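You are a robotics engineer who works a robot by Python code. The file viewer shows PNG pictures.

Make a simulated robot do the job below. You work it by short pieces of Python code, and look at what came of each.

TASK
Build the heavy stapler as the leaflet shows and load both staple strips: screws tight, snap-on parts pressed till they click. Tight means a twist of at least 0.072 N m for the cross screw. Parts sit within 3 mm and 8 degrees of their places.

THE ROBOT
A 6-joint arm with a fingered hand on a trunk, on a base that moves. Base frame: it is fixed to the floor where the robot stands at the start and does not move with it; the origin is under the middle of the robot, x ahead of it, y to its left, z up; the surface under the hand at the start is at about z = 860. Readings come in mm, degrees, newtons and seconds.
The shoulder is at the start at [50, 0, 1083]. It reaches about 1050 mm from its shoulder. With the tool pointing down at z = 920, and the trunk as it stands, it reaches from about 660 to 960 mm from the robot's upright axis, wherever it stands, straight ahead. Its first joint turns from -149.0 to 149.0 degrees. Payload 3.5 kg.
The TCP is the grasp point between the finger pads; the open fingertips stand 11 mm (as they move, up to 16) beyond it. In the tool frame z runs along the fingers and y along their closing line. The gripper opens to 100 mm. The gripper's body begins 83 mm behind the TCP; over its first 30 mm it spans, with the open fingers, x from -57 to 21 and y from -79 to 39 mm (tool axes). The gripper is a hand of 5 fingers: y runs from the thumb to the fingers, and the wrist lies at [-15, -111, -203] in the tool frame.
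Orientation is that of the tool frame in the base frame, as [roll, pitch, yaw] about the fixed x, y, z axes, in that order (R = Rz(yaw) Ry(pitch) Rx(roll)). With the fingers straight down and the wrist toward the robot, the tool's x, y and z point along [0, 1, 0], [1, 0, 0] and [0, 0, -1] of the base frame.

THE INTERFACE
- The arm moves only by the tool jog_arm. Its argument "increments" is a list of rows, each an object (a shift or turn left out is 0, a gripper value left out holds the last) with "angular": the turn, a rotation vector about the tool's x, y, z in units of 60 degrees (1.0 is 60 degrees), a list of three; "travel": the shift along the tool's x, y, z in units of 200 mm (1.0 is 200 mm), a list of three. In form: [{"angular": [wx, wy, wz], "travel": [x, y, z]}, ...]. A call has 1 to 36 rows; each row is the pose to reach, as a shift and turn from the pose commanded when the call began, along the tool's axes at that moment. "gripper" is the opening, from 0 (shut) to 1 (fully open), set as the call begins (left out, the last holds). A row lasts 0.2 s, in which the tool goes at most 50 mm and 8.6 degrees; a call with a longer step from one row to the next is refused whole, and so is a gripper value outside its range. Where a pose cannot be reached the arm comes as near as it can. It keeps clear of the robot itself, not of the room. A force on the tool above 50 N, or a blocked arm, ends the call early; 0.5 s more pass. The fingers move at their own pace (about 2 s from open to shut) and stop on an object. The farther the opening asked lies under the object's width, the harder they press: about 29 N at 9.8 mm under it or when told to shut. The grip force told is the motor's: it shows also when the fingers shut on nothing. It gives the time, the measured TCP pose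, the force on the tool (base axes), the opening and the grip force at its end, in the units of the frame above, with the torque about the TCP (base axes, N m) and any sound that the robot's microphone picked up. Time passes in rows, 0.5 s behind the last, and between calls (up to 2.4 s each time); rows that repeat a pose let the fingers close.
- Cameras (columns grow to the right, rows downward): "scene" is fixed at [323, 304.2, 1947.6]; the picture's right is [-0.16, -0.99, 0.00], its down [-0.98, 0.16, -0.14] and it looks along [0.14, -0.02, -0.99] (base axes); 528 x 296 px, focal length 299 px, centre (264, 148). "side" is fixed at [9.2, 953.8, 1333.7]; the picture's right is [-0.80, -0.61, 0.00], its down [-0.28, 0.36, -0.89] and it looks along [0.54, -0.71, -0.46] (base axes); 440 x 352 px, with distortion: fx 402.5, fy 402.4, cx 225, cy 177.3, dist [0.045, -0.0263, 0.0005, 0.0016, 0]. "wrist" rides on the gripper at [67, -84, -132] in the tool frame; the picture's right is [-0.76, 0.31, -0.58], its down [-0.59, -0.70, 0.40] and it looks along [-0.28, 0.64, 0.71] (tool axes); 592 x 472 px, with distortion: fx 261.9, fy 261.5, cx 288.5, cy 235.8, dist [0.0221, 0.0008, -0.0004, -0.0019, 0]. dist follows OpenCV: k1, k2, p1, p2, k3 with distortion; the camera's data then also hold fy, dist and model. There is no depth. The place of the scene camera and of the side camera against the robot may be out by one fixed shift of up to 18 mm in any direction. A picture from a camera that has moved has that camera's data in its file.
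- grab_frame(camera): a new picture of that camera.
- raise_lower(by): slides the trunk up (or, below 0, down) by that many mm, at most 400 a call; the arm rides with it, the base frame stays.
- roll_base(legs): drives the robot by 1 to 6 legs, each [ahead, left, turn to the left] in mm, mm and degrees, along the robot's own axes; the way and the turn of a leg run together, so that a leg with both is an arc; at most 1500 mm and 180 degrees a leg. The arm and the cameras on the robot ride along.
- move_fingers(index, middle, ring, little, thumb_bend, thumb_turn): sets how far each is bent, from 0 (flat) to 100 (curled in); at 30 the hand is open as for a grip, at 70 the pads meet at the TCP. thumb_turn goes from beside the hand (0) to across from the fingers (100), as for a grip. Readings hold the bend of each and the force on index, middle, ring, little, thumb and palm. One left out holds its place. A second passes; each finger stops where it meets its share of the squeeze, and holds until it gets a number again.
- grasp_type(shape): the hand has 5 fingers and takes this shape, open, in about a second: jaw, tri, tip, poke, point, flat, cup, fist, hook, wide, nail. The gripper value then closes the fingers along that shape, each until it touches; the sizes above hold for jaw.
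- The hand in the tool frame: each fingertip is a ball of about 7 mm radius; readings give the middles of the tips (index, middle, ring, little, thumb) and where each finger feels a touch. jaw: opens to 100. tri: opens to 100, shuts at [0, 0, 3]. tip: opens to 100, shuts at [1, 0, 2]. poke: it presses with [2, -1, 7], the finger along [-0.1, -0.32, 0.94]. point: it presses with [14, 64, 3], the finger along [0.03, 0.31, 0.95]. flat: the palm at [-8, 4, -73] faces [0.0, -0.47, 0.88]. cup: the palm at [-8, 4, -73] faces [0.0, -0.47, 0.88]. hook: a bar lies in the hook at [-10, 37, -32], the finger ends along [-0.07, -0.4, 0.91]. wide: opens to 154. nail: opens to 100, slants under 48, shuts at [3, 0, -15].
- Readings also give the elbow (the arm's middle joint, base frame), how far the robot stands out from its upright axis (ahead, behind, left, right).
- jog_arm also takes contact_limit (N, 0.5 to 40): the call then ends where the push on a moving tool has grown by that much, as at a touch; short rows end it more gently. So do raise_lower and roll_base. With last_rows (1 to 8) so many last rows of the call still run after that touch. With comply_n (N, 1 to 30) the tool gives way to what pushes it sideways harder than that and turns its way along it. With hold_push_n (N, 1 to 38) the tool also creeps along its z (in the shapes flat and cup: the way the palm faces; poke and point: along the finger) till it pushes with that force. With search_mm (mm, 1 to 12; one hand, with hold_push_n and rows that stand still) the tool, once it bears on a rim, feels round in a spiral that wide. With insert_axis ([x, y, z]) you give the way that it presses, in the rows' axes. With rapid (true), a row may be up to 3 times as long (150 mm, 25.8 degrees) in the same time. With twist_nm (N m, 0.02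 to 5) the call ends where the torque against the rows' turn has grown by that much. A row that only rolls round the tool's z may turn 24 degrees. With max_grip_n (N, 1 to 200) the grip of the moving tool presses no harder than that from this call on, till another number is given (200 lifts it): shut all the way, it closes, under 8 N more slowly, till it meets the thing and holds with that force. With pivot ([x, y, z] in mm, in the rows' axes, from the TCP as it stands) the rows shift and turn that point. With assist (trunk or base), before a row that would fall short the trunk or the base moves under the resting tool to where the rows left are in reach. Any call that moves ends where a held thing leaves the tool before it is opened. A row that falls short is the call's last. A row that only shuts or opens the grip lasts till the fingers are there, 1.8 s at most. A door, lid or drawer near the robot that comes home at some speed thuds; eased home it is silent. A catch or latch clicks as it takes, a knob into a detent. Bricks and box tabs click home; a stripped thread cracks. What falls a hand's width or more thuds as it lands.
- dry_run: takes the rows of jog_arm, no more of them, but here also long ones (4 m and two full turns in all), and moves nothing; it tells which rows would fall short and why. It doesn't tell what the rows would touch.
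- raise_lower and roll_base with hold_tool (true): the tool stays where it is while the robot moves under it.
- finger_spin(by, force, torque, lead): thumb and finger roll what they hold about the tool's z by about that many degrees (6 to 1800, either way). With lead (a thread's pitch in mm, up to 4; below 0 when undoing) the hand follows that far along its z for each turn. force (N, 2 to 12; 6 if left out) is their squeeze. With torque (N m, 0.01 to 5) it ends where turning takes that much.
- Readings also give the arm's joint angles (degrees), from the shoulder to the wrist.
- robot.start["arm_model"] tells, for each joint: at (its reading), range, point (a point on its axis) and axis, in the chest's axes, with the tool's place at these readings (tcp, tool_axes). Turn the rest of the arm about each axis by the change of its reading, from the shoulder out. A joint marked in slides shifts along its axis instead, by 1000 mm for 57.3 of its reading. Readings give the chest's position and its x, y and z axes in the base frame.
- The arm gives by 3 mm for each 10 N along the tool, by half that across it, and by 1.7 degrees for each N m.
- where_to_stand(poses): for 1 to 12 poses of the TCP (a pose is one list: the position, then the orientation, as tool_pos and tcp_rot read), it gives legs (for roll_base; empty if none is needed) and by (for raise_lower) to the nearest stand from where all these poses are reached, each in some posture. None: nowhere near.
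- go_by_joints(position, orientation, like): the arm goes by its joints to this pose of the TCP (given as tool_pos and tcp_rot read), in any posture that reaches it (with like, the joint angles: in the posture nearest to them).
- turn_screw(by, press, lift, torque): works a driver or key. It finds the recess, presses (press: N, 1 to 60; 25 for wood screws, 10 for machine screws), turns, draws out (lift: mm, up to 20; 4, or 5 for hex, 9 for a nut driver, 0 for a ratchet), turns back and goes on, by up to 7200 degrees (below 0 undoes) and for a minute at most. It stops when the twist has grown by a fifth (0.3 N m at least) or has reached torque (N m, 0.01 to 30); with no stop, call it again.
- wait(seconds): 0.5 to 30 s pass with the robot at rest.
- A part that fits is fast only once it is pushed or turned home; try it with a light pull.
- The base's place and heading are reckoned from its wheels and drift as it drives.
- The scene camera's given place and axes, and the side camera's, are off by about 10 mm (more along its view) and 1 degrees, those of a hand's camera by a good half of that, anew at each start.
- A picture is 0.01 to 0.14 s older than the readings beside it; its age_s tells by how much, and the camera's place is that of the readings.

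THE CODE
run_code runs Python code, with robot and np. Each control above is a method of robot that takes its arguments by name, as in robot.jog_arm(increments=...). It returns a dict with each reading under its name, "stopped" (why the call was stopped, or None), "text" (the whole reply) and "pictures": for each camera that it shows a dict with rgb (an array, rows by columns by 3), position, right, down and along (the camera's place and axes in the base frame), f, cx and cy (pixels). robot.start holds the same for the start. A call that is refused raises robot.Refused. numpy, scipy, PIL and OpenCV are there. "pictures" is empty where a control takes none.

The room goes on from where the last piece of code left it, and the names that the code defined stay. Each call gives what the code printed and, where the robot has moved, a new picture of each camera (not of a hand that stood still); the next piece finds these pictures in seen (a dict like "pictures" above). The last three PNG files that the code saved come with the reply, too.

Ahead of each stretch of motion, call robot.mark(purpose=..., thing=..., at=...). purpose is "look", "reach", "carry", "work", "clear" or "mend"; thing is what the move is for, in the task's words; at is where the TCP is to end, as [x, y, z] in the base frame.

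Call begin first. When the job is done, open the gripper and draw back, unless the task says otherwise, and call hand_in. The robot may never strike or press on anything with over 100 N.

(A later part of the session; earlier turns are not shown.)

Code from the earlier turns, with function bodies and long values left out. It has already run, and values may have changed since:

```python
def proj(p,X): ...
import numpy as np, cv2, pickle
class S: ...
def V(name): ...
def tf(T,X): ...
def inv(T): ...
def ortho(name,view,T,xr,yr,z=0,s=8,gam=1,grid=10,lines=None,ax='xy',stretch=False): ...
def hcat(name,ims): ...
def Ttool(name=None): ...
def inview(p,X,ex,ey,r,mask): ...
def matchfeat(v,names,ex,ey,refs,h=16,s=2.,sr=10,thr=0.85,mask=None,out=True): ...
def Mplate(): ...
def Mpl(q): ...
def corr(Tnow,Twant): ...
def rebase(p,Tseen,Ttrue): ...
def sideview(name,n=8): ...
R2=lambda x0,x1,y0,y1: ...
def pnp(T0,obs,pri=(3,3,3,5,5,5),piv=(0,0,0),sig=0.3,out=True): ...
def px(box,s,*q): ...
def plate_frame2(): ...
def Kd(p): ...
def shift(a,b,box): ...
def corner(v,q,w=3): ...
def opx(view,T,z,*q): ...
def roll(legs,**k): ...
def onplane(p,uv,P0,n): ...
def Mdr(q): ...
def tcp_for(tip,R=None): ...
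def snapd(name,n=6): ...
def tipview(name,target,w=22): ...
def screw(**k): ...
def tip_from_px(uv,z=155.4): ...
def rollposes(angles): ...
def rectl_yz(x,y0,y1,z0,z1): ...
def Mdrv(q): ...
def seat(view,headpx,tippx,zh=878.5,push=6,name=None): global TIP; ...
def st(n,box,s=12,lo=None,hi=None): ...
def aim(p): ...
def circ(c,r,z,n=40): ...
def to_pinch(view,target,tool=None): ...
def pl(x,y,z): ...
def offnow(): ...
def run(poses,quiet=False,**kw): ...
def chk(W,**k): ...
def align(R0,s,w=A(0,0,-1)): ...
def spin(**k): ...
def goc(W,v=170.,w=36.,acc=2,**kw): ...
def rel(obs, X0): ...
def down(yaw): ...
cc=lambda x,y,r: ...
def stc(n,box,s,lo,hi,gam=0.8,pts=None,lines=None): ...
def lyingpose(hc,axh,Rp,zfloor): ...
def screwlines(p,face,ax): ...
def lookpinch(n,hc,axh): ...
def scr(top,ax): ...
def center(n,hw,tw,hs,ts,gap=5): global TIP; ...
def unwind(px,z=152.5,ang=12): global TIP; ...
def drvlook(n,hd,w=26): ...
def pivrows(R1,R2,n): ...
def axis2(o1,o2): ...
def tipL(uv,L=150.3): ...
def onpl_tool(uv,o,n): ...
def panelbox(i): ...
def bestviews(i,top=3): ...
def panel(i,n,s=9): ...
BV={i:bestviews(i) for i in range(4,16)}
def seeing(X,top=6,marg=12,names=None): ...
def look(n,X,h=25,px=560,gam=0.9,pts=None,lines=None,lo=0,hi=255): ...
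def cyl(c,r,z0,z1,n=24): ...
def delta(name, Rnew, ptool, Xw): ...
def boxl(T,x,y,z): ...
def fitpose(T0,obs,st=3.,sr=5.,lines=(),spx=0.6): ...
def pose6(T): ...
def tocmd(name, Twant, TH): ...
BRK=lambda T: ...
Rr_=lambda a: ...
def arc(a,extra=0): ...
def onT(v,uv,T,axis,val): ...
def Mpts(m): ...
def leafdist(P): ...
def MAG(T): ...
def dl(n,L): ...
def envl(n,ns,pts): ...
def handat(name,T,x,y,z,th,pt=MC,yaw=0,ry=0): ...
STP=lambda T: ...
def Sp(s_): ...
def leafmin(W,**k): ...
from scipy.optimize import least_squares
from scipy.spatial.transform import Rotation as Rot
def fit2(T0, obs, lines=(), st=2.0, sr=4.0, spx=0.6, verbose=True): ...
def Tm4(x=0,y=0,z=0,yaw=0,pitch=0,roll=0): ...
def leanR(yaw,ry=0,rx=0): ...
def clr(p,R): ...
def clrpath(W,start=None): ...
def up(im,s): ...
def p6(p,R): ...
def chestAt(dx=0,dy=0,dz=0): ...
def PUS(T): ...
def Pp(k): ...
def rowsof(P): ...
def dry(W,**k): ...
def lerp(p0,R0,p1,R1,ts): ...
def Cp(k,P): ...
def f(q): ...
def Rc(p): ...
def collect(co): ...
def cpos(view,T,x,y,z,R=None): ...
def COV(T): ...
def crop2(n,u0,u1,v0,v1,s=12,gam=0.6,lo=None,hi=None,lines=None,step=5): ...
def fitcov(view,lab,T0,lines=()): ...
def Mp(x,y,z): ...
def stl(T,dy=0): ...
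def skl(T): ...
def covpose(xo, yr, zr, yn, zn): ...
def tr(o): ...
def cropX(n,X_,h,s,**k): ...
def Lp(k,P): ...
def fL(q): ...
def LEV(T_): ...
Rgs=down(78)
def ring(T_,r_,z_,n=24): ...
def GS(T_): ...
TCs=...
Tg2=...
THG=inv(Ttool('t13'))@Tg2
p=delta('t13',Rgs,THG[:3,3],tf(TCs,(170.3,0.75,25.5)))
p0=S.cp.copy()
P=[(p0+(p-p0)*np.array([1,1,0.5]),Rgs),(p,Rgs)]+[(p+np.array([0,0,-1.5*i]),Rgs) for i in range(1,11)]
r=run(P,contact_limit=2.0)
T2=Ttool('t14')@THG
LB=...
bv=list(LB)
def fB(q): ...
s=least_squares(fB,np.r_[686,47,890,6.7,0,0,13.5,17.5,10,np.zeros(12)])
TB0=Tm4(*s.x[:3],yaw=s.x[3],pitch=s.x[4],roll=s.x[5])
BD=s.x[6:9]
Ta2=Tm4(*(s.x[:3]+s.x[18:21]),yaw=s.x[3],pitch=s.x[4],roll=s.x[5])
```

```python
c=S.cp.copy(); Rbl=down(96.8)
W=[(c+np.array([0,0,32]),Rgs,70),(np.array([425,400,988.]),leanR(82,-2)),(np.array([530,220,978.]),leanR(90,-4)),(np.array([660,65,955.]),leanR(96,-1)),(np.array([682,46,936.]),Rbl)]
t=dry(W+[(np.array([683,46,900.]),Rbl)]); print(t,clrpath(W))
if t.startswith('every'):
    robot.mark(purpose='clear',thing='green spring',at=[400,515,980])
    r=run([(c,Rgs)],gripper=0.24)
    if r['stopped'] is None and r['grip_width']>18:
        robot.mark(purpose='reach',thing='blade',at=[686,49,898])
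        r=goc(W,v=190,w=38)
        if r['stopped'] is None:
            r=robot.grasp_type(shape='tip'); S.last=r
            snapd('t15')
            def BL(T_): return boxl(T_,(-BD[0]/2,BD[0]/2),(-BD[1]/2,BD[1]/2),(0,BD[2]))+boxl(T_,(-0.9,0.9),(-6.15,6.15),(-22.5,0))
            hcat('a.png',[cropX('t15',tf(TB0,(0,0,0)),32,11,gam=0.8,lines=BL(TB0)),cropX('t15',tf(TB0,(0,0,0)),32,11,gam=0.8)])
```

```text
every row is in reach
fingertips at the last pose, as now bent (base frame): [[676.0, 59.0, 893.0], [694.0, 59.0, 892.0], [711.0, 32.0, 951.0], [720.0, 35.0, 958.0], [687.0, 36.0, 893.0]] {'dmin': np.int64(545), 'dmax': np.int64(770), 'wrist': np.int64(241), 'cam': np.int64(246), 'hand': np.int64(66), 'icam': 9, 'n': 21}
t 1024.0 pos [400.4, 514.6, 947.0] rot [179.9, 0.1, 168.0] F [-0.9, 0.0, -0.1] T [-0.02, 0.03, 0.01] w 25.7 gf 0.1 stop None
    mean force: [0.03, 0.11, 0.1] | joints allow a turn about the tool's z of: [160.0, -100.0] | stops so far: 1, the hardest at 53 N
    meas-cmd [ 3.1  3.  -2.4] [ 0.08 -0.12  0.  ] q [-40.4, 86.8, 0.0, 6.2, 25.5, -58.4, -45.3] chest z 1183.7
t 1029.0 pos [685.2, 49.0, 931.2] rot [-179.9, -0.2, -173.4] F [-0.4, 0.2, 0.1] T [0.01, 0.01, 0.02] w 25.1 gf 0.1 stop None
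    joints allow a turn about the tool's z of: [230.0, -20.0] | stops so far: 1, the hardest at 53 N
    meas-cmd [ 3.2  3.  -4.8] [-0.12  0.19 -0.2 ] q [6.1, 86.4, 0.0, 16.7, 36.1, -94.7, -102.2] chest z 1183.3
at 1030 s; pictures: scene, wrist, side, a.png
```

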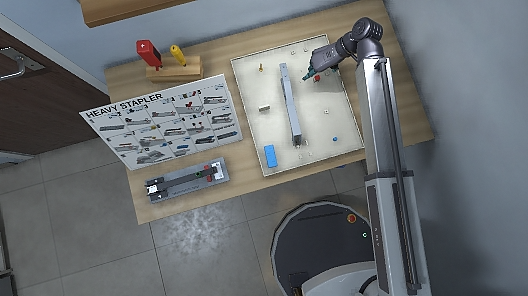

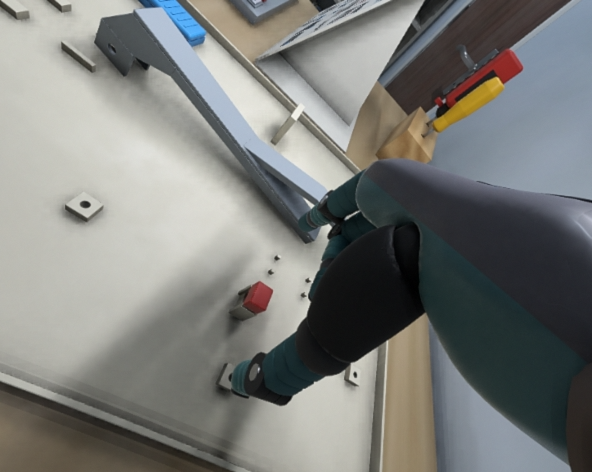

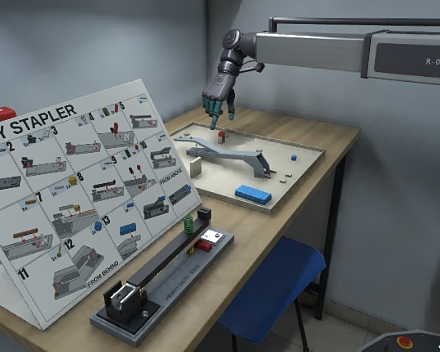

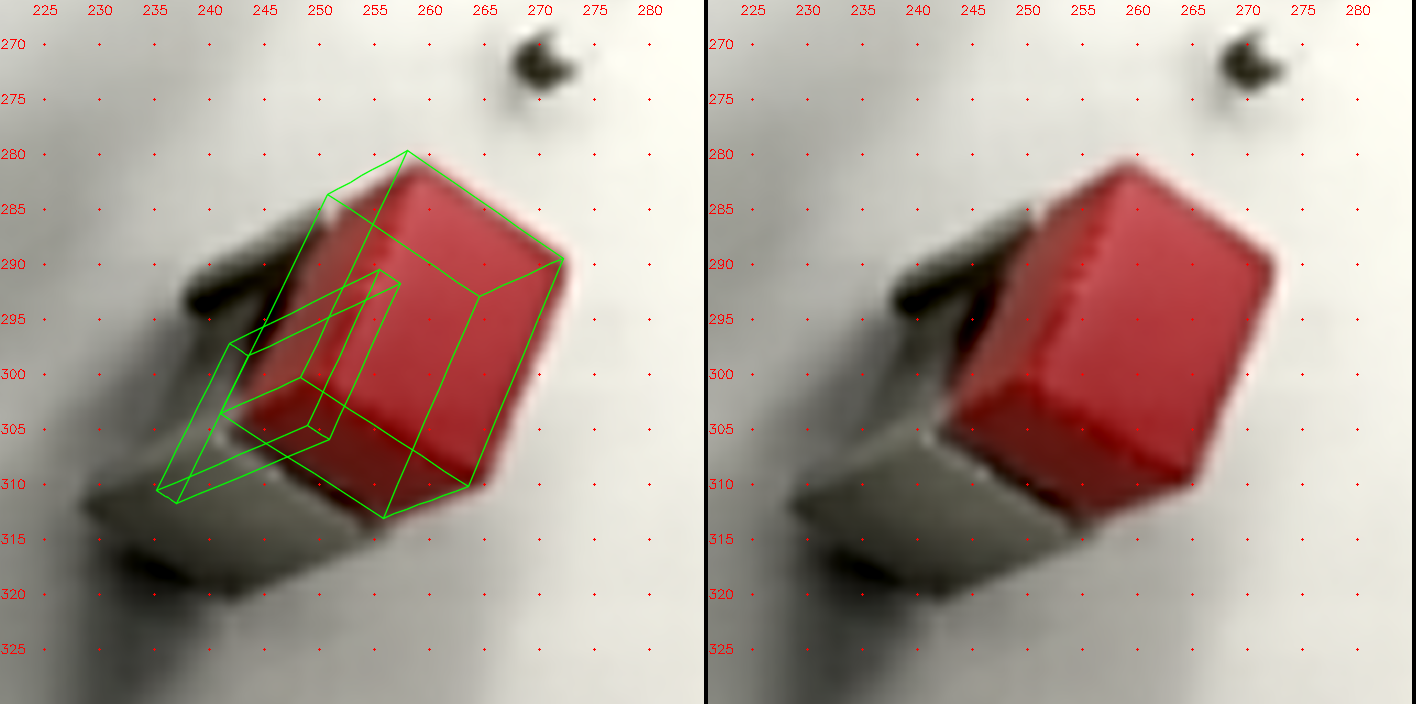

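```python
def Bp(k): return np.array([k[0]*BD[0]/2,k[1]*BD[1]/2,k[2]*BD[2]])
lab={(-1,1,1):(259,280),(1,1,1):(273,289.7),(1,-1,1):(265,310.3),(-1,-1,1):(250,300.8),(-1,-1,0):(242,304.5),(1,-1,0):(256.5,313.7)}
TB1=fit2(TB0,[('t15',Bp(k),uv) for k,uv in lab.items()],st=(2,2,0.8),sr=(0.3,0.3,1))
HT=np.array([0.3,-0.3,3.2])
p=delta('t15',Rbl,HT,tf(TB1,(0,0,6.4))); print(p-S.cp)
p0=S.cp.copy()
r=run([(p0+(p-p0)*np.array([min(1,3*t),min(1,3*t),t]),Rbl) for t in np.linspace(0.125,1,8)],gripper=0.24,contact_limit=5)
snapd('t16'); print(r['fingertips'])
hcat('a.png',[cropX('t16',tf(TB1,(0,0,3)),32,11,gam=0.8,lines=BL(TB1)),cropX('t16',tf(TB1,(0,0,3)),32,11,gam=0.8)])
Tt=Ttool('t16'); ft=np.array(r['fingertips']); print('balls',tf(inv(TB1)@Tt,ft[0]),tf(inv(TB1)@Tt,ft[4]))
```

```text
dq [ 0.82  0.12  0.1  -0.05  0.02  0.36] sd [0.35 0.41 0.74 0.3  0.3  0.72] res [ 0.   0.1  0.1  0.1 -0.3  0.3 -0.5  0.   0.2 -0.4  0.4 -0.2]
[  1.02   0.66 -33.05]
t 1032.0 pos [685.8, 48.9, 897.7] rot [-179.9, -0.2, -173.4] F [-0.6, 0.3, 0.1] T [0.01, -0.02, -0.02] w 19.8 gf 0.0 stop None
    joints allow a turn about the tool's z of: [230.0, -20.0] | stops so far: 1, the hardest at 53 N
    meas-cmd [ 2.78  2.24 -5.25] [-0.12  0.19 -0.2 ] q [6.0, 84.0, 0.0, 16.9, 36.0, -92.7, -103.6] chest z 1183.3
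[[0.2, 14.2, 3.2], [-8.5, -11.9, -34.1], [-23.7, -16.8, -42.1], [-32.6, -16.6, -51.0], [1.4, -17.9, 2.0]]
balls [-0.3  14.32  5.69] [ -1.81 -17.76   6.99]
at 1032 s; pictures: scene, wrist, side, a.png
```

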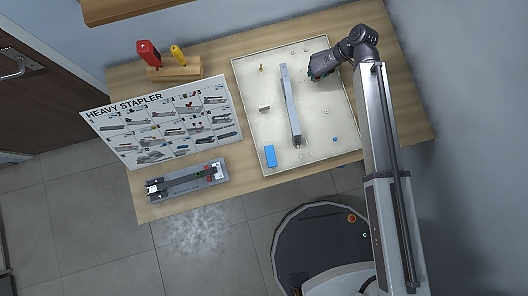

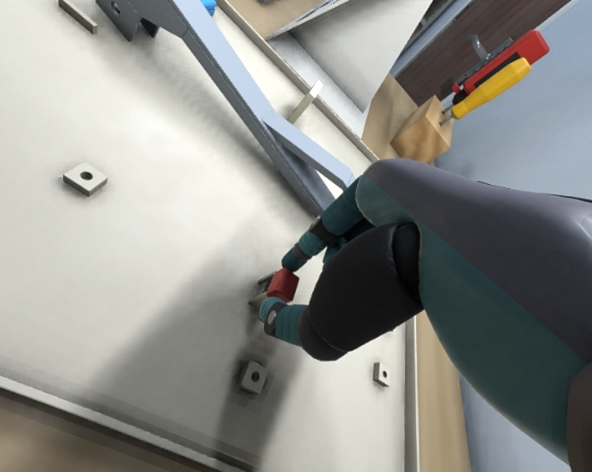

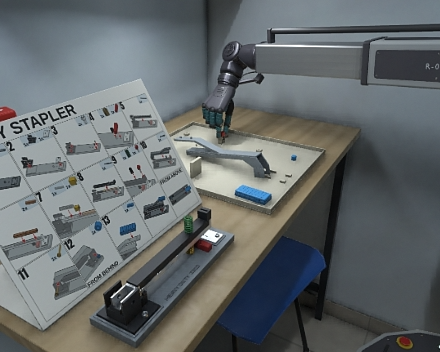

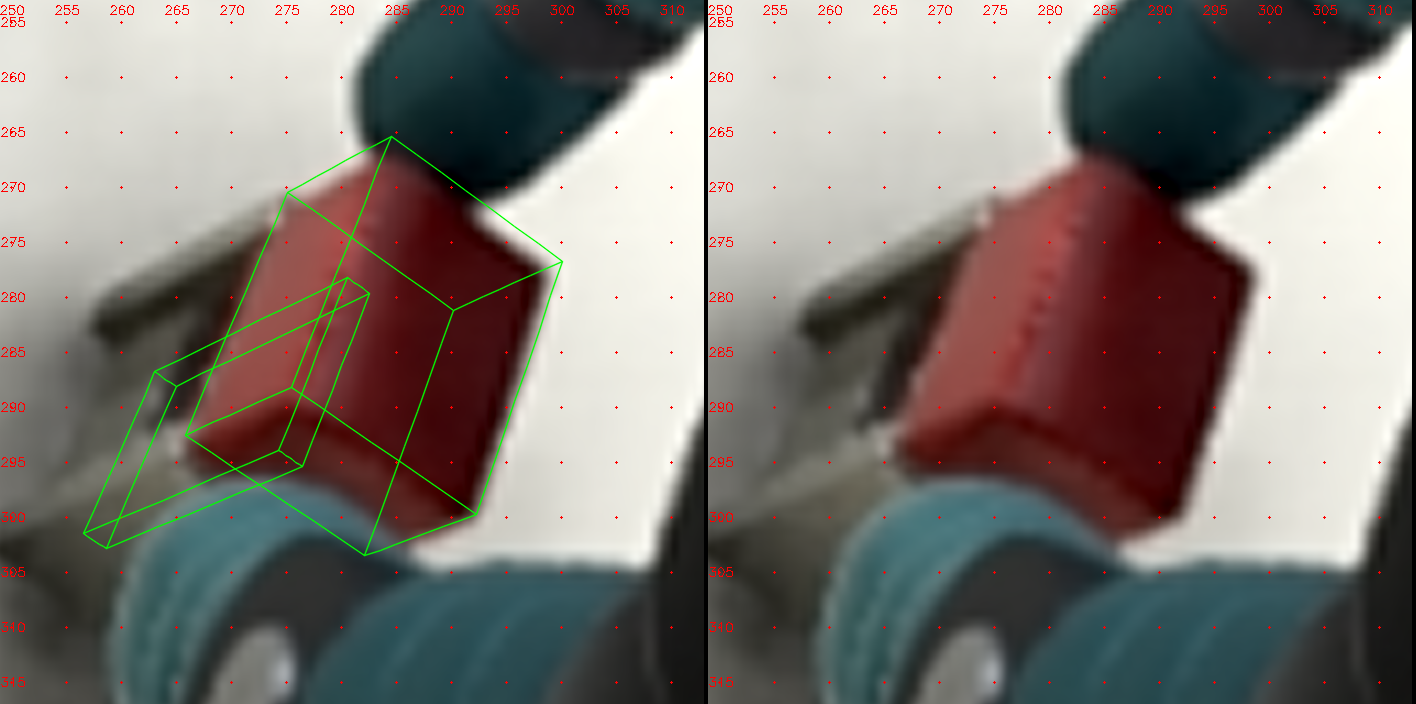

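```python
p0=S.cp.copy()+np.array([0.3,0,-0.3])
r=run([(p0,Rbl)]*3,gripper=0.0,max_grip_n=9); print(r['fingertips'],r['finger forces'])
snapd('t17')
if r['stopped'] is None and r['grip_width']>10:
    robot.mark(purpose='carry',thing='blade',at=[407,462,946])
    r=run([(p0+np.array([0,0,z]),Rbl) for z in (3,8,14,20,27,35,42)])
    snapd('t18'); print(r['fingertips'])
    THB=inv(Ttool('t17'))@TB1
    hcat('a.png',[crop2('t18',245,310,255,315,s=12,gam=0.8,lines=BL(Ttool('t18')@THB)),crop2('t18',245,310,255,315,s=12,gam=0.8)])
```

```text
t 1033.9 pos [685.8, 49.4, 898.3] rot [-179.9, -0.2, -173.4] F [-0.1, -0.4, -0.1] T [0.01, 0.0, 0.0] w 11.5 gf 9.2 stop None
    mean force: [0.01, 0.04, -0.08] | touch: [[0.7, 9.1, 2.7], -, -, -, [-0.7, -8.9, 3.1]] | joints allow a turn about the tool's z of: [230.0, -20.0] | stops so far: 1, the hardest at 53 N
    meas-cmd [ 2.48  2.74 -4.35] [-0.12  0.19 -0.2 ] q [6.0, 83.9, 0.0, 16.9, 36.0, -92.7, -103.6] chest z 1183.3
[[1.2, 13.2, 3.4], [-8.5, -16.1, -43.1], [-22.6, -18.9, -49.9], [-31.4, -17.9, -60.2], [-0.5, -15.6, 3.4]] [10.0, 0.0, 0.0, 0.1, 10.0, 0.0]
t 1035.8 pos [687.0, 49.3, 940.4] rot [-179.9, -0.2, -173.4] F [0.1, 0.5, -0.2] T [0.01, 0.03, 0.02] w 10.8 gf 8.8 stop None
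    touch: [[0.7, 7.1, 3.7], -, -, -, [0.4, -10.1, 3.4]] | joints allow a turn about the tool's z of: [230.0, -20.0] | stops so far: 1, the hardest at 53 N
    meas-cmd [ 3.68  2.64 -4.25] [-0.12  0.19 -0.2 ] q [6.0, 87.0, 0.0, 16.8, 36.1, -95.2, -101.8] chest z 1183.3
[[1.2, 13.2, 3.4], [-8.3, -15.5, -48.9], [-23.0, -19.1, -55.1], [-31.9, -17.3, -63.3], [-0.5, -15.6, 3.4]]
at 1036 s; pictures: scene, wrist, side, a.png
```

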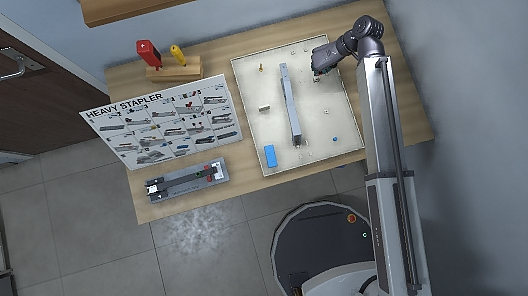

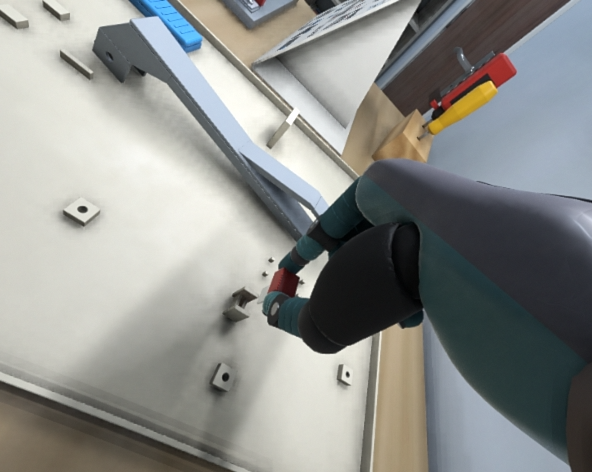

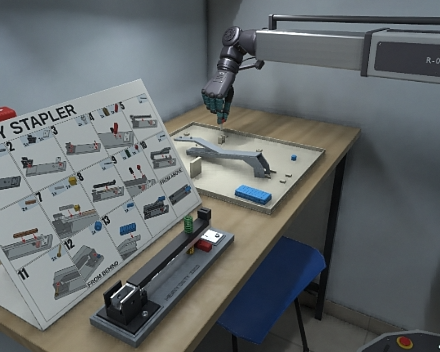

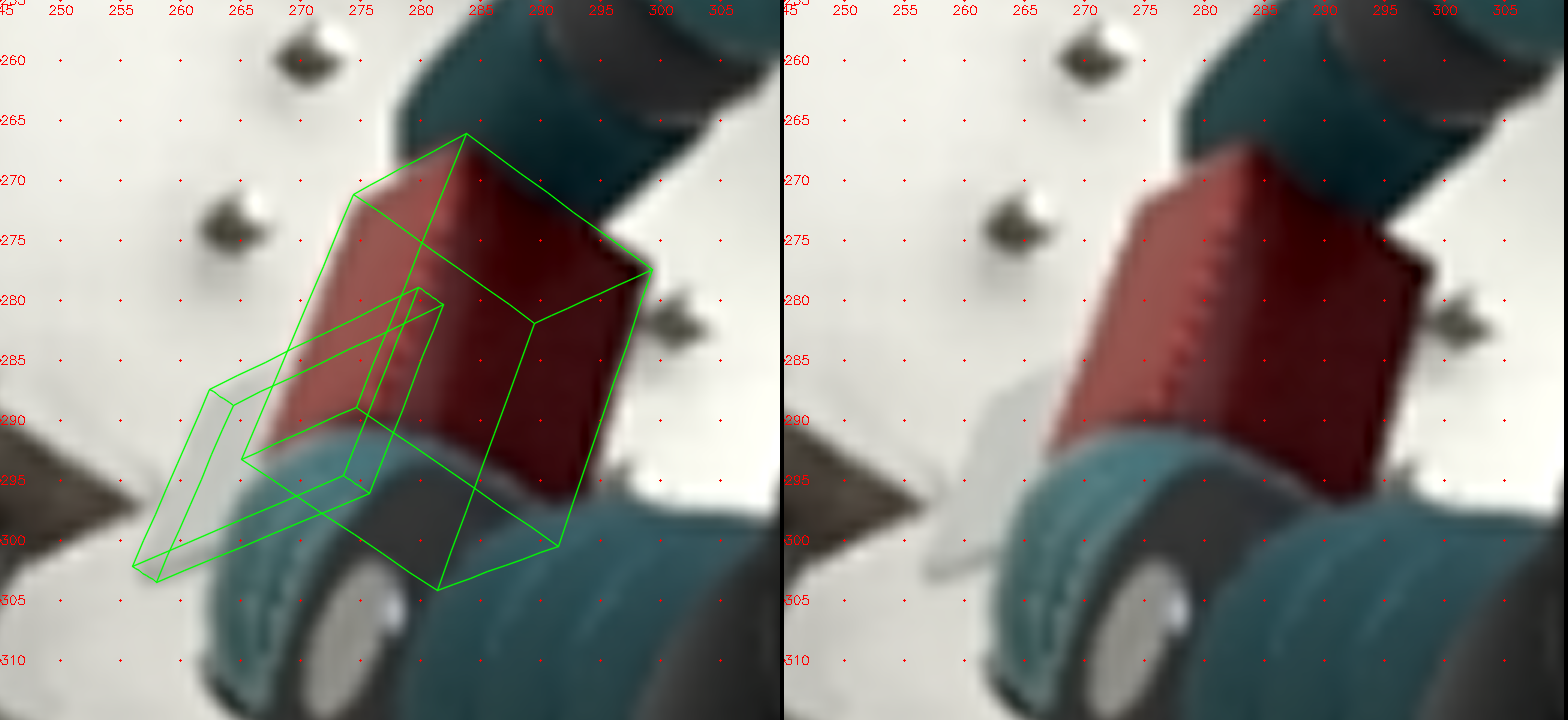

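```python
GB=Tm4(0,0,6.3)
def fitbl(view,T0_,lab,tips,lines=()):
    o=[(view,Bp(k)-GB[:3,3],uv) for k,uv in lab.items()]+[(view,np.array([-0.9,sy*6.15,-22.5])-GB[:3,3],uv) for sy,uv in tips.items()]
    ln=[(view,Bp(a_)-GB[:3,3],Bp(b_)-GB[:3,3],uv) for a_,b_,uv in lines]
    return fit2(T0_@GB,o,ln,st=(0.8,0.6,0.5),sr=(2,3,4))@inv(GB)
Tb2=fitbl('t18',Ttool('t18')@THB,{(-1,1,1):(284,266.5),(1,1,1):(299.7,277),(-1,1,0):(274.6,271.6)},{1:(262,288),-1:(256.3,302.5)},[((-1,1,0),(-1,-1,0),(267,292.8)),((1,1,1),(1,-1,1),(294,296))])
THB=inv(Ttool('t18'))@Tb2; print(THB.round(2))
TCs2=TCs@Tm4(0.3,0.3,0)
Tw=TCs2@Tm4(221.55,0,28.5+22.5+7)
p,R=tocmd('t18',Tw,THB); print(p,Rot.from_matrix(R).as_euler('xyz',degrees=True))
W=[(np.array([660,70,972.]),leanR(94,-3)),(np.array([520,215,985.]),leanR(70,-3)),(np.array([425,385,992.]),down(22)),(p+np.array([0,-5,10]),R),(p,R)]
t=dry(W); print(t,clrpath(W))
if t.startswith('every'):
    r=goc(W,v=180,w=38)
    snapd('t19'); print(r['fingertips'])
    T2=Ttool('t19')@THB; print(tf(inv(TCs2)@T2,(0,0,-22.5)),pose6(inv(TCs2)@T2))
    def SLOT(T_): return [tf(T_,np.array([(220.1,-7,28.5),(223,-7,28.5),(223,7,28.5),(220.1,7,28.5),(220.1,-7,28.5)])),tf(T_,np.array([(214.5,-10.1,28.5),(229.8,-10.1,28.5),(229.8,10.1,28.5),(214.5,10.1,28.5),(214.5,-10.1,28.5)]))]
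    hcat('a.png',[crop2('t19',235,305,258,325,s=11,gam=0.7,lines=BL(T2)+SLOT(TCs2)),crop2('t19',235,305,258,325,s=11,gam=0.7)])
```

```text
dq [ 0.46  0.08  0.07 -0.73  0.75  2.21] sd [0.26 0.35 0.42 0.81 0.72 1.19] res [ 0.  -0.1 -0.1  0.2 -0.1 -0.1  0.2 -0.3  0.   0.3 -0.4  0.2]
[[-1.    0.05 -0.02 -0.62]
 [ 0.05  1.    0.01 -0.37]
 [ 0.02  0.01 -1.    9.63]
 [ 0.    0.    0.    1.  ]]
[403.3  463.24 979.77] [179.76   0.87  95.52]
every row is in reach
fingertips at the last pose, as now bent (base frame): [[420.0, 468.0, 974.0], [393.0, 457.0, 1026.0], [389.0, 442.0, 1032.0], [393.0, 433.0, 1040.0], [392.0, 464.0, 974.0]] {'dmin': np.int64(486), 'dmax': np.int64(762), 'wrist': np.int64(294), 'cam': np.int64(256), 'hand': np.int64(86), 'icam': 10, 'n': 19}
t 1040.5 pos [407.7, 466.8, 975.4] rot [179.6, 0.8, 95.7] F [0.0, 0.4, -0.9] T [-0.03, -0.02, 0.0] w 11.0 gf 8.6 stop None
    touch: [[0.0, 8.1, 3.3], -, -, -, [0.9, -10.5, 3.2]] | joints allow a turn about the tool's z of: [80.0, -160.0] | stops so far: 1, the hardest at 53 N
    meas-cmd [ 4.4   3.56 -4.37] [ 0.09 -0.16  0.18] q [-50.2, 89.6, 0.0, 3.9, -28.5, -64.5, 51.2] chest z 1182.7
[[1.2, 13.2, 3.4], [-8.3, -15.5, -48.9], [-22.5, -19.1, -54.8], [-31.9, -17.3, -63.3], [1.2, -15.8, 3.6]]
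[220.2    0.23  35.35] [220.26   0.16  57.85   0.18   0.15   0.29]
at 1041 s; pictures: scene, wrist, side, a.png
```

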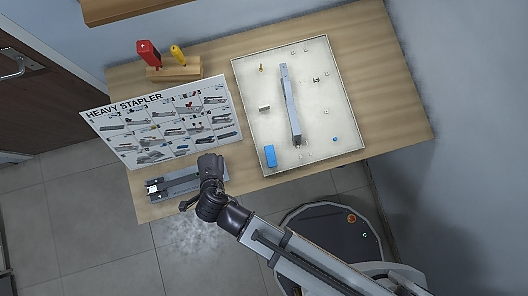

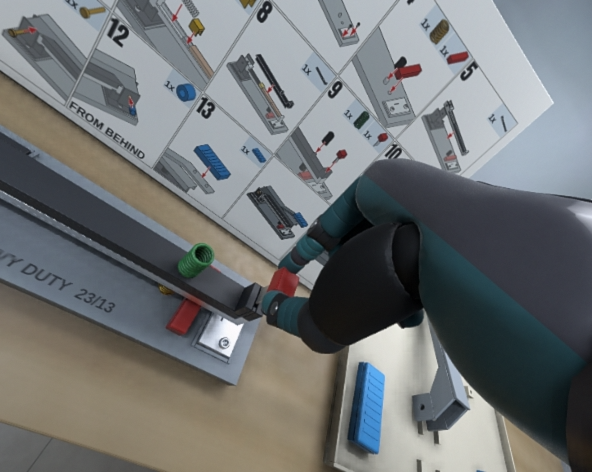

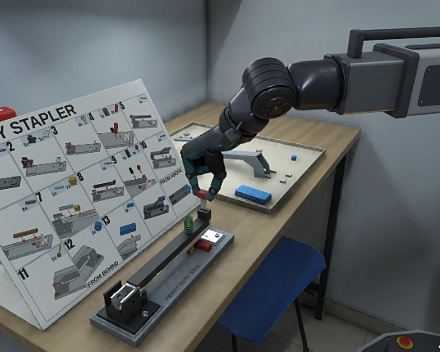

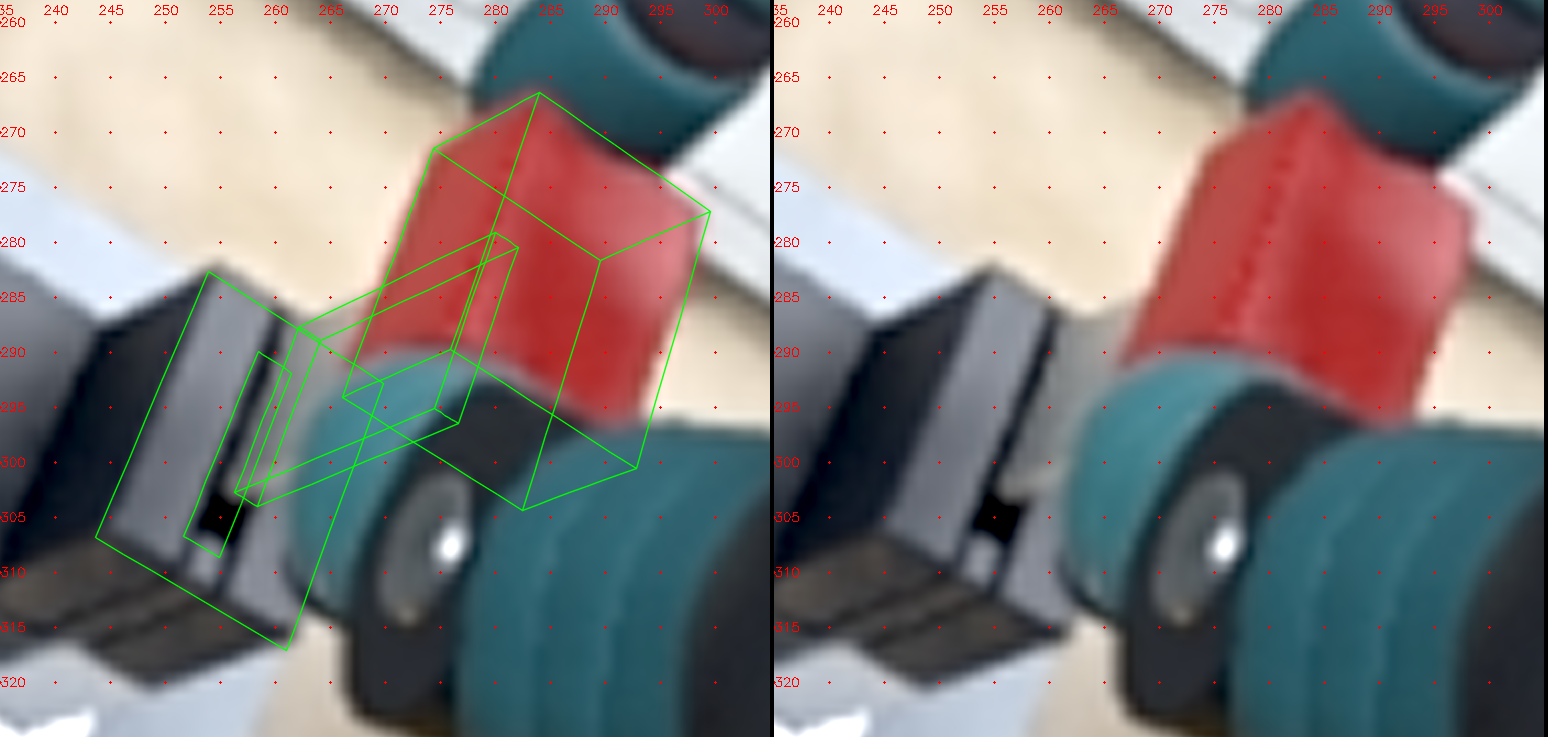

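```python
GSl=Tm4(221.55,0,28.5)
def fitslot(view,T0_,lab):
    return fit2(T0_@GSl,[(view,np.array([k[0],k[1],28.5])-GSl[:3,3],uv) for k,uv in lab.items()],st=(2,2,0.8),sr=(0.3,0.3,0.6))@inv(GSl)
TCs3=fitslot('t19',TCs2,{(214.5,10.1):(254.6,281.7),(214.5,-10.1):(245,306.2),(229.8,-10.1):(262.2,315.8),(220.1,-7):(253,305.7),(223,-7):(256.3,307.7)})
Tb3=fitbl('t19',T2,{(-1,1,1):(283.6,266.1),(1,1,1):(299,276.7),(-1,1,0):(274.2,271.3)},{1:(261.5,287.3),-1:(255.3,302.2)},[((-1,1,0),(-1,-1,0),(266.5,291)),((1,1,1),(1,-1,1),(293.3,296))])
THB=inv(Ttool('t19'))@Tb3; print(tf(inv(TCs3)@Tb3,(0,0,-22.5)),pose6(inv(TCs3)@Tb3))
p,R=tocmd('t19',TCs3@Tm4(221.55,0,28.5+22.5+1.5),THB); print(p-S.cp)
r=run(lerp(S.cp.copy(),S.cR.copy(),p+np.array([0,0,2]),R,(0.6,1.0))+[(p,R)])
snapd('t20')
T2=Ttool('t20')@THB; print(tf(inv(TCs3)@T2,(0,0,-22.5)),pose6(inv(TCs3)@T2))
hcat('a.png',[crop2('t20',240,280,275,320,s=18,gam=0.7,lines=BL(T2)+SLOT(TCs3)),crop2('t20',240,280,275,320,s=18,gam=0.7)])
```

```text
dq [ 0.47  1.06  0.1  -0.02 -0.01  0.23] sd [0.38 0.41 0.76 0.3  0.3  0.55] res [ 0.3  0.1 -0.1 -0.3 -0.   0.2 -0.1  0.  -0.2 -0. ]
dq [-0.42  0.06 -0.09 -0.03  0.48 -0.3 ] sd [0.28 0.35 0.42 0.81 0.72 1.21] res [ 0.  -0.1  0.1  0.3 -0.2 -0.2 -0.1 -0.   0.2  0.1 -0.1  0.2]
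[219.07  -0.78  35.16] [219.32  -0.85  57.66   0.17   0.64  -0.24]
[ 1.13 -1.96 -5.18]
t 1041.5 pos [407.6, 463.7, 970.8] rot [179.8, 1.2, 95.7] F [0.8, 0.3, 0.5] T [-0.03, 0.0, 0.01] w 11.0 gf 9.1 stop None
    touch: [[0.6, 8.0, 3.5], -, -, -, [0.4, -10.5, 3.0]] | joints allow a turn about the tool's z of: [80.0, -160.0] | stops so far: 1, the hardest at 53 N
    meas-cmd [ 3.17  2.43 -3.79] [ 0.32 -0.07 -0.07] q [-50.1, 89.1, 0.0, 4.0, -28.8, -64.4, 51.1] chest z 1182.7
[222.44  -1.05  30.6 ] [222.51  -1.07  53.1    0.04   0.18  -0.21]
at 1042 s; pictures: scene, wrist, side, a.png
```

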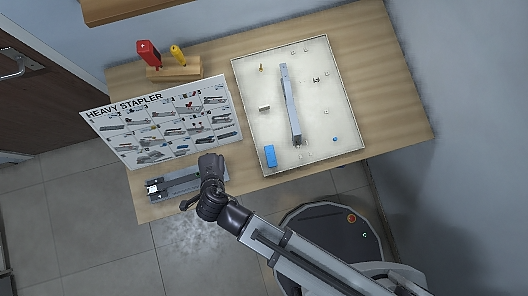

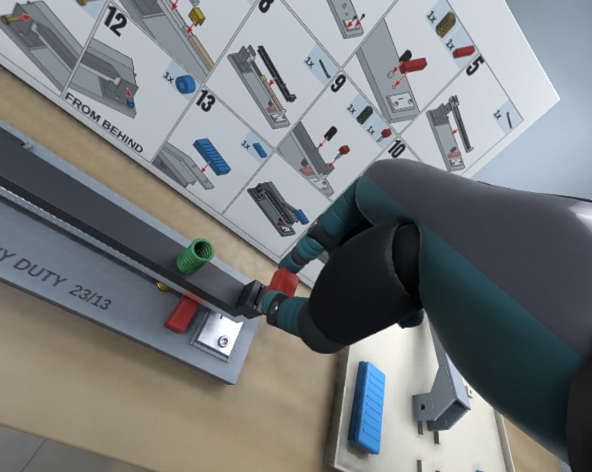

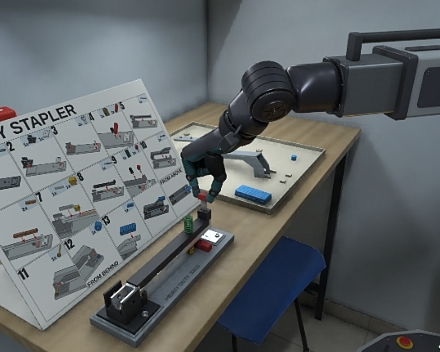

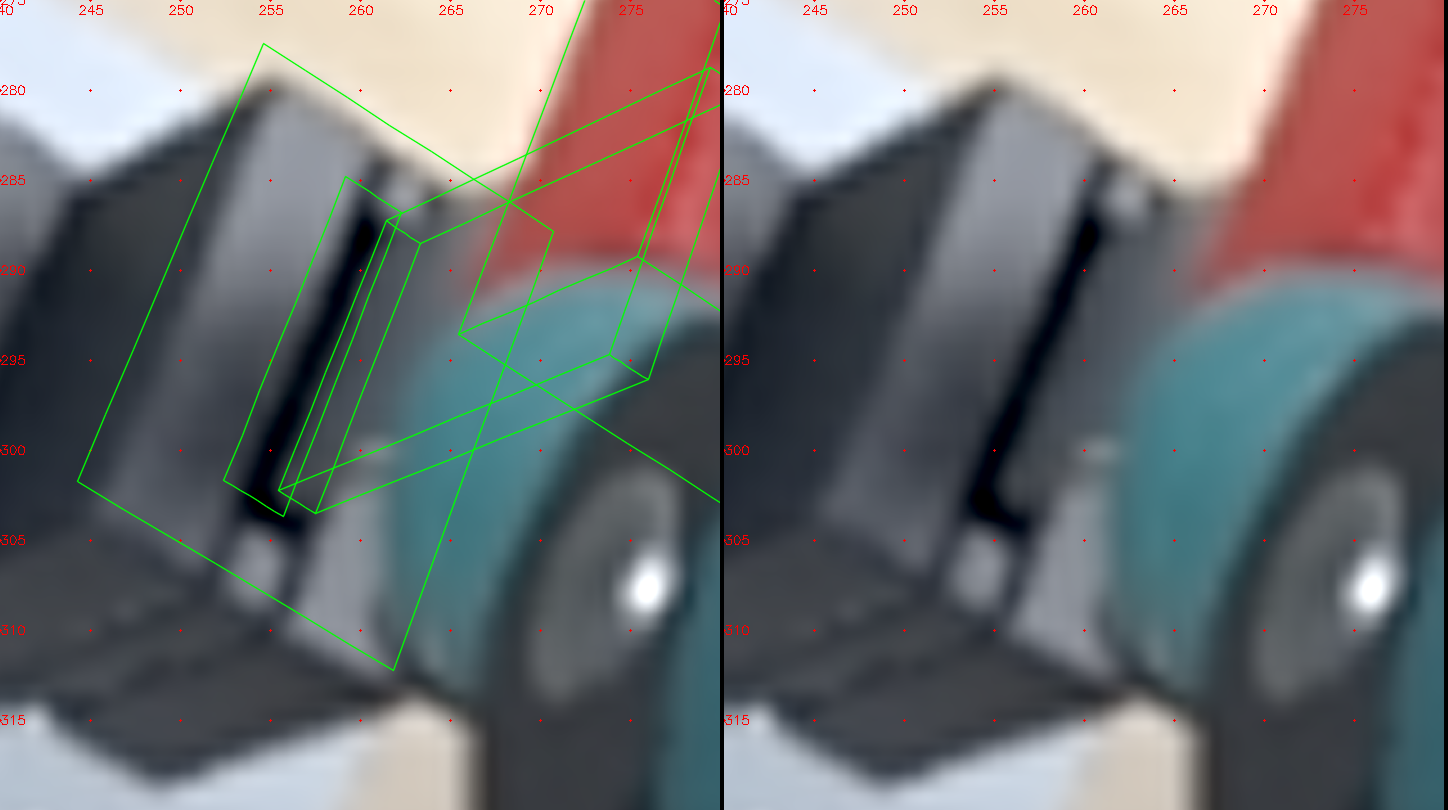

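```python
TCs4=fitslot('t20',TCs3,{(214.5,10.1):(255.2,278.9),(214.5,-10.1):(245,303.3),(229.8,-10.1):(262.7,313.3),(220.1,-7):(253.2,303),(223,-7):(256.6,305)})
tipM=tf(inv(TCs4)@T2,(0,0,-22.5)); print(tipM)
d=np.array([221.55-tipM[0],-tipM[1],0]); d=TCs4[:3,:3]@d; print(d)
p0=S.cp+np.array([d[0],d[1],0]); R0=S.cR.copy()
r=run([(p0+np.array([0,0,-z]),R0) for z in (0.3,1.2,2.1,3.0,4.0,5.0,6.2)],contact_limit=1.6)
snapd('t21')
T2=Ttool('t21')@THB; print(tf(inv(TCs4)@T2,(0,0,-22.5)))
hcat('a.png',[crop2('t21',240,305,260,320,s=12,gam=0.7,lines=BL(T2)+SLOT(TCs4)),crop2('t21',240,305,260,320,s=12,gam=0.7)])
```

```text
dq [ 0.92 -0.54 -0.05 -0.01 -0.01  0.11] sd [0.38 0.41 0.76 0.3  0.3  0.54] res [ 0.1 -0.2  0.1 -0.2 -0.1  0.3 -0.   0.  -0.1  0. ]
[221.52  -0.52  30.65]
[ 0.52  0.04 -0.  ]
t 1042.8 pos [409.3, 464.4, 970.4] rot [179.8, 1.2, 95.7] F [0.2, 0.2, 0.8] T [-0.04, 0.01, 0.01] w 11.1 gf 9.4 stop stopped in row 4: the force on the tool changed by as much as was asked; the commanded pose now lies on the row's line, as far along as the tool got
    touch: [[1.6, 8.3, 3.7], -, -, -, [1.3, -10.7, 2.9]] | joints allow a turn about the tool's z of: [90.0, -160.0] | stops so far: 1, the hardest at 53 N | stopped in row 4: the force on the tool changed by as much as was asked; the commanded pose now lies on the row's line, as far along as the tool got
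    meas-cmd [ 3.   3.  -2.2] [ 0.32 -0.07 -0.07] q [-50.0, 89.0, 0.0, 4.0, -28.8, -64.3, 51.0] chest z 1182.7
[221.4    1.14  30.35]
at 1043 s; pictures: scene, wrist, side, a.png
```

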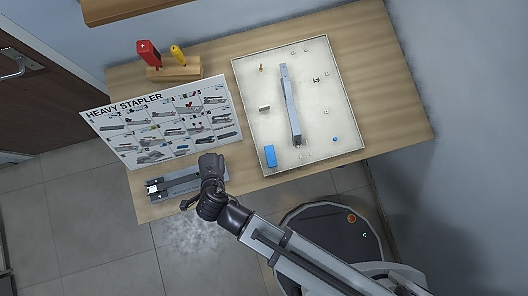

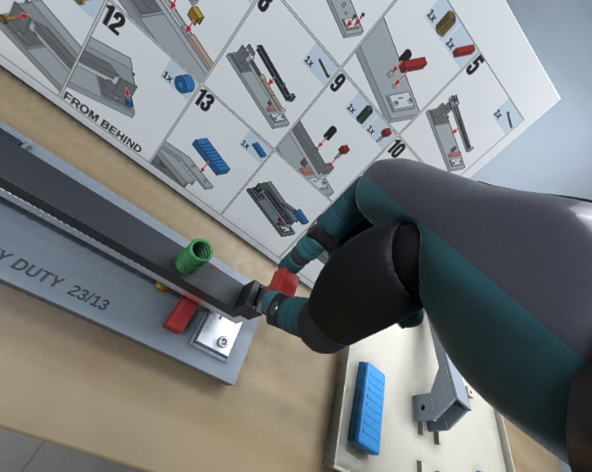

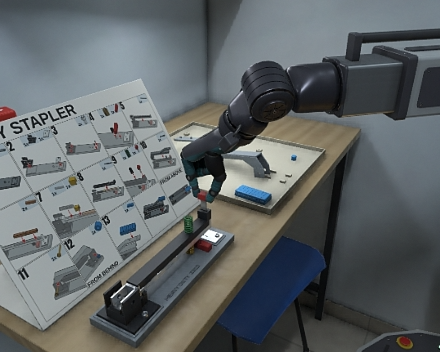

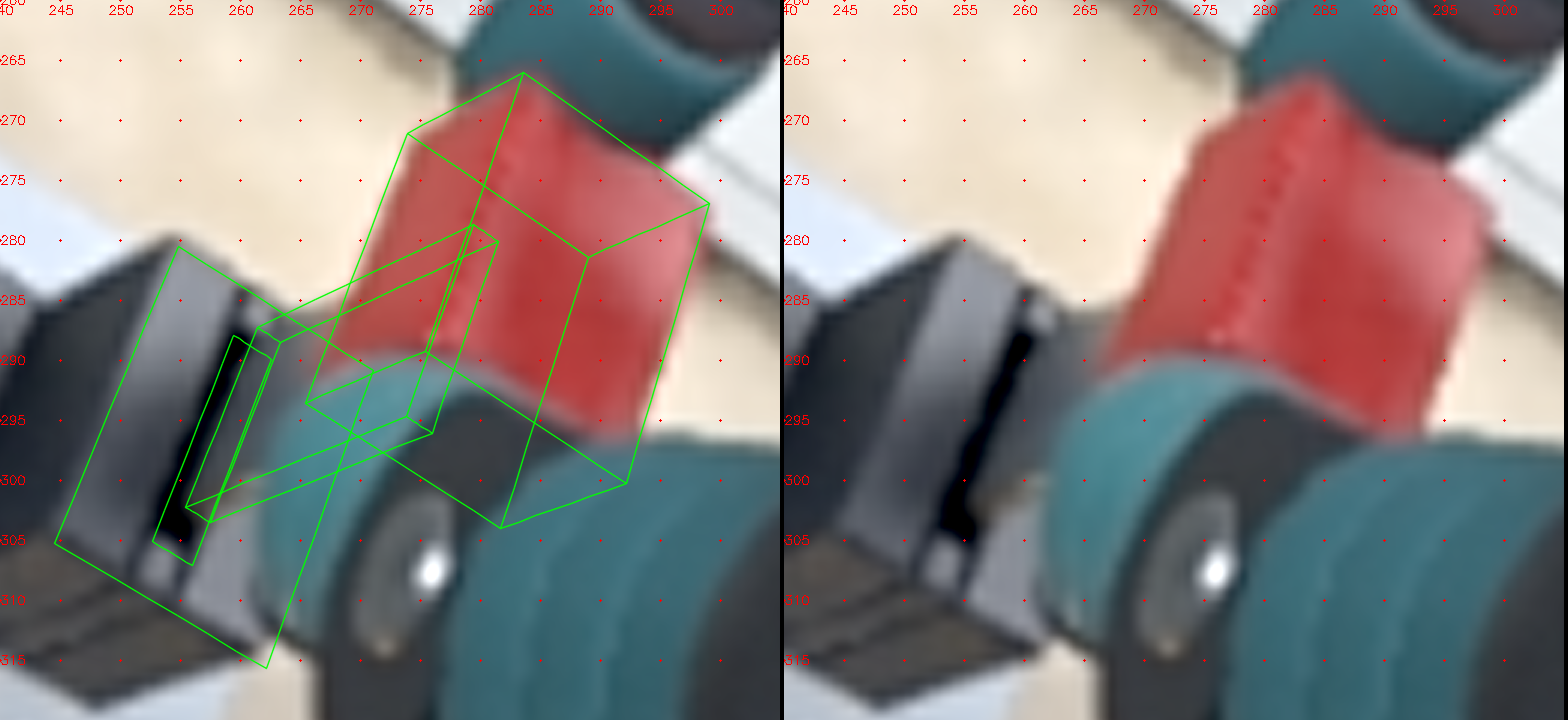

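```python
TCs5=fitslot('t21',TCs4,{(214.5,10.1):(254.5,279.4),(214.5,-10.1):(244,304),(229.8,-10.1):(261.9,314.2),(220.1,-7):(252.5,303.7),(223,-7):(255.9,305.8)})
for uv in [(255.5,302.3),(261.5,287.5),(258.3,295)]: print(onT('t21',uv,TCs5,'z',28.5))
ortho('o.png','t21',TCs5,(210,234),(-13,13),z=28.5,s=36,grid=2,gam=0.6)
```

```text
dq [-0.58  0.74 -0.01 -0.   -0.01  0.04] sd [0.38 0.41 0.76 0.3  0.3  0.54] res [ 0.  -0.1  0.2 -0.1  0.   0.2 -0.1  0.1 -0.2 -0. ]
[221.88  -4.87  28.5 ]
[222.05   7.47  28.5 ]
[221.84   1.02  28.5 ]
at 1043 s; pictures: o.png
```

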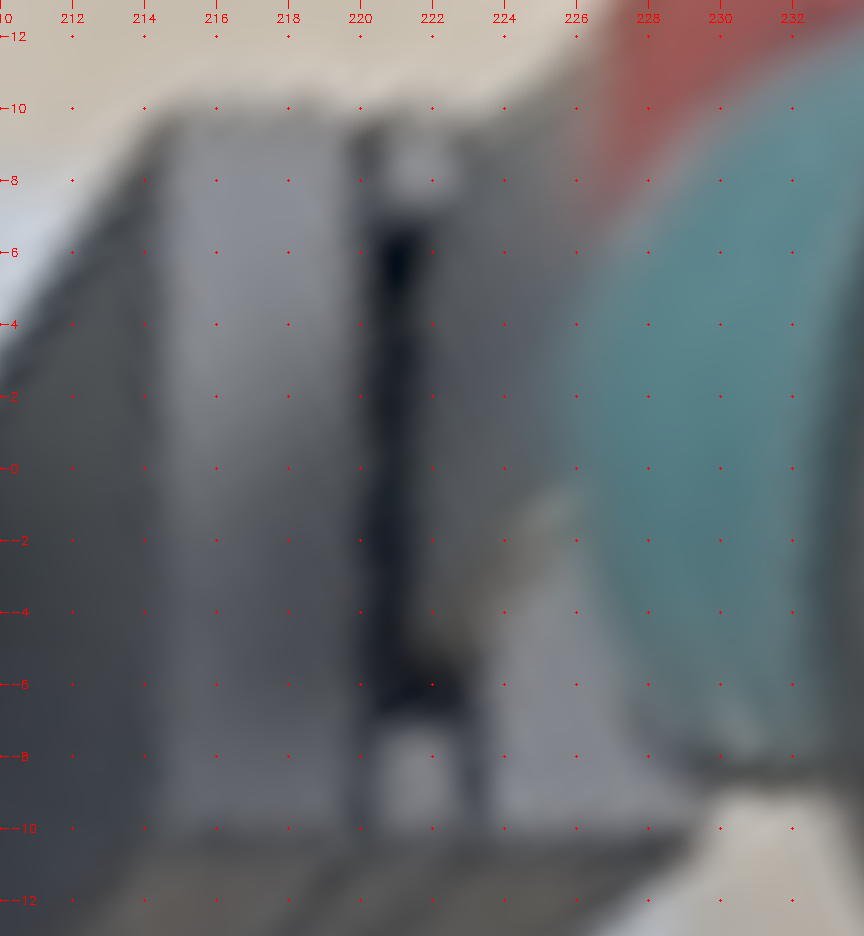

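```python
d=TCs5[:3,:3]@np.array([-1.0,-0.85,0]); d[2]=0
p0=S.cp.copy(); R0=S.cR.copy()
P=[(p0+np.array([0,0,1.2]),R0),(p0+d+np.array([0,0,1.2]),R0)]+[(p0+d+np.array([0,0,-z]),R0) for z in (0,1.0,2.0,3.0,4.2,5.5)]
r=run(P,contact_limit=2.0)
snapd('t22')
T2=Ttool('t22')@THB; print(tf(inv(TCs5)@T2,(0,0,-22.5)))
hcat('a.png',[crop2('t22',240,305,260,320,s=12,gam=0.7)])
ortho('o.png','t22',TCs5,(210,234),(-13,13),z=28.5,s=30,grid=2,gam=0.6)
```

```text
t 1044.7 pos [408.3, 464.8, 964.7] rot [179.8, 1.2, 95.7] F [0.0, -0.4, -0.6] T [0.04, -0.01, 0.02] w 11.1 gf 9.3 stop None
    touch: [[1.1, 8.3, 2.9], -, -, -, [1.4, -10.4, 3.7]] | joints allow a turn about the tool's z of: [90.0, -170.0] | stops so far: 1, the hardest at 53 N
    meas-cmd [ 2.99  2.54 -2.4 ] [ 0.32 -0.07 -0.07] q [-50.1, 88.5, 0.0, 4.0, -29.0, -63.9, 51.4] chest z 1182.7
[221.17  -0.43  24.6 ]
at 1045 s; pictures: scene, wrist, side, a.png, o.png
```

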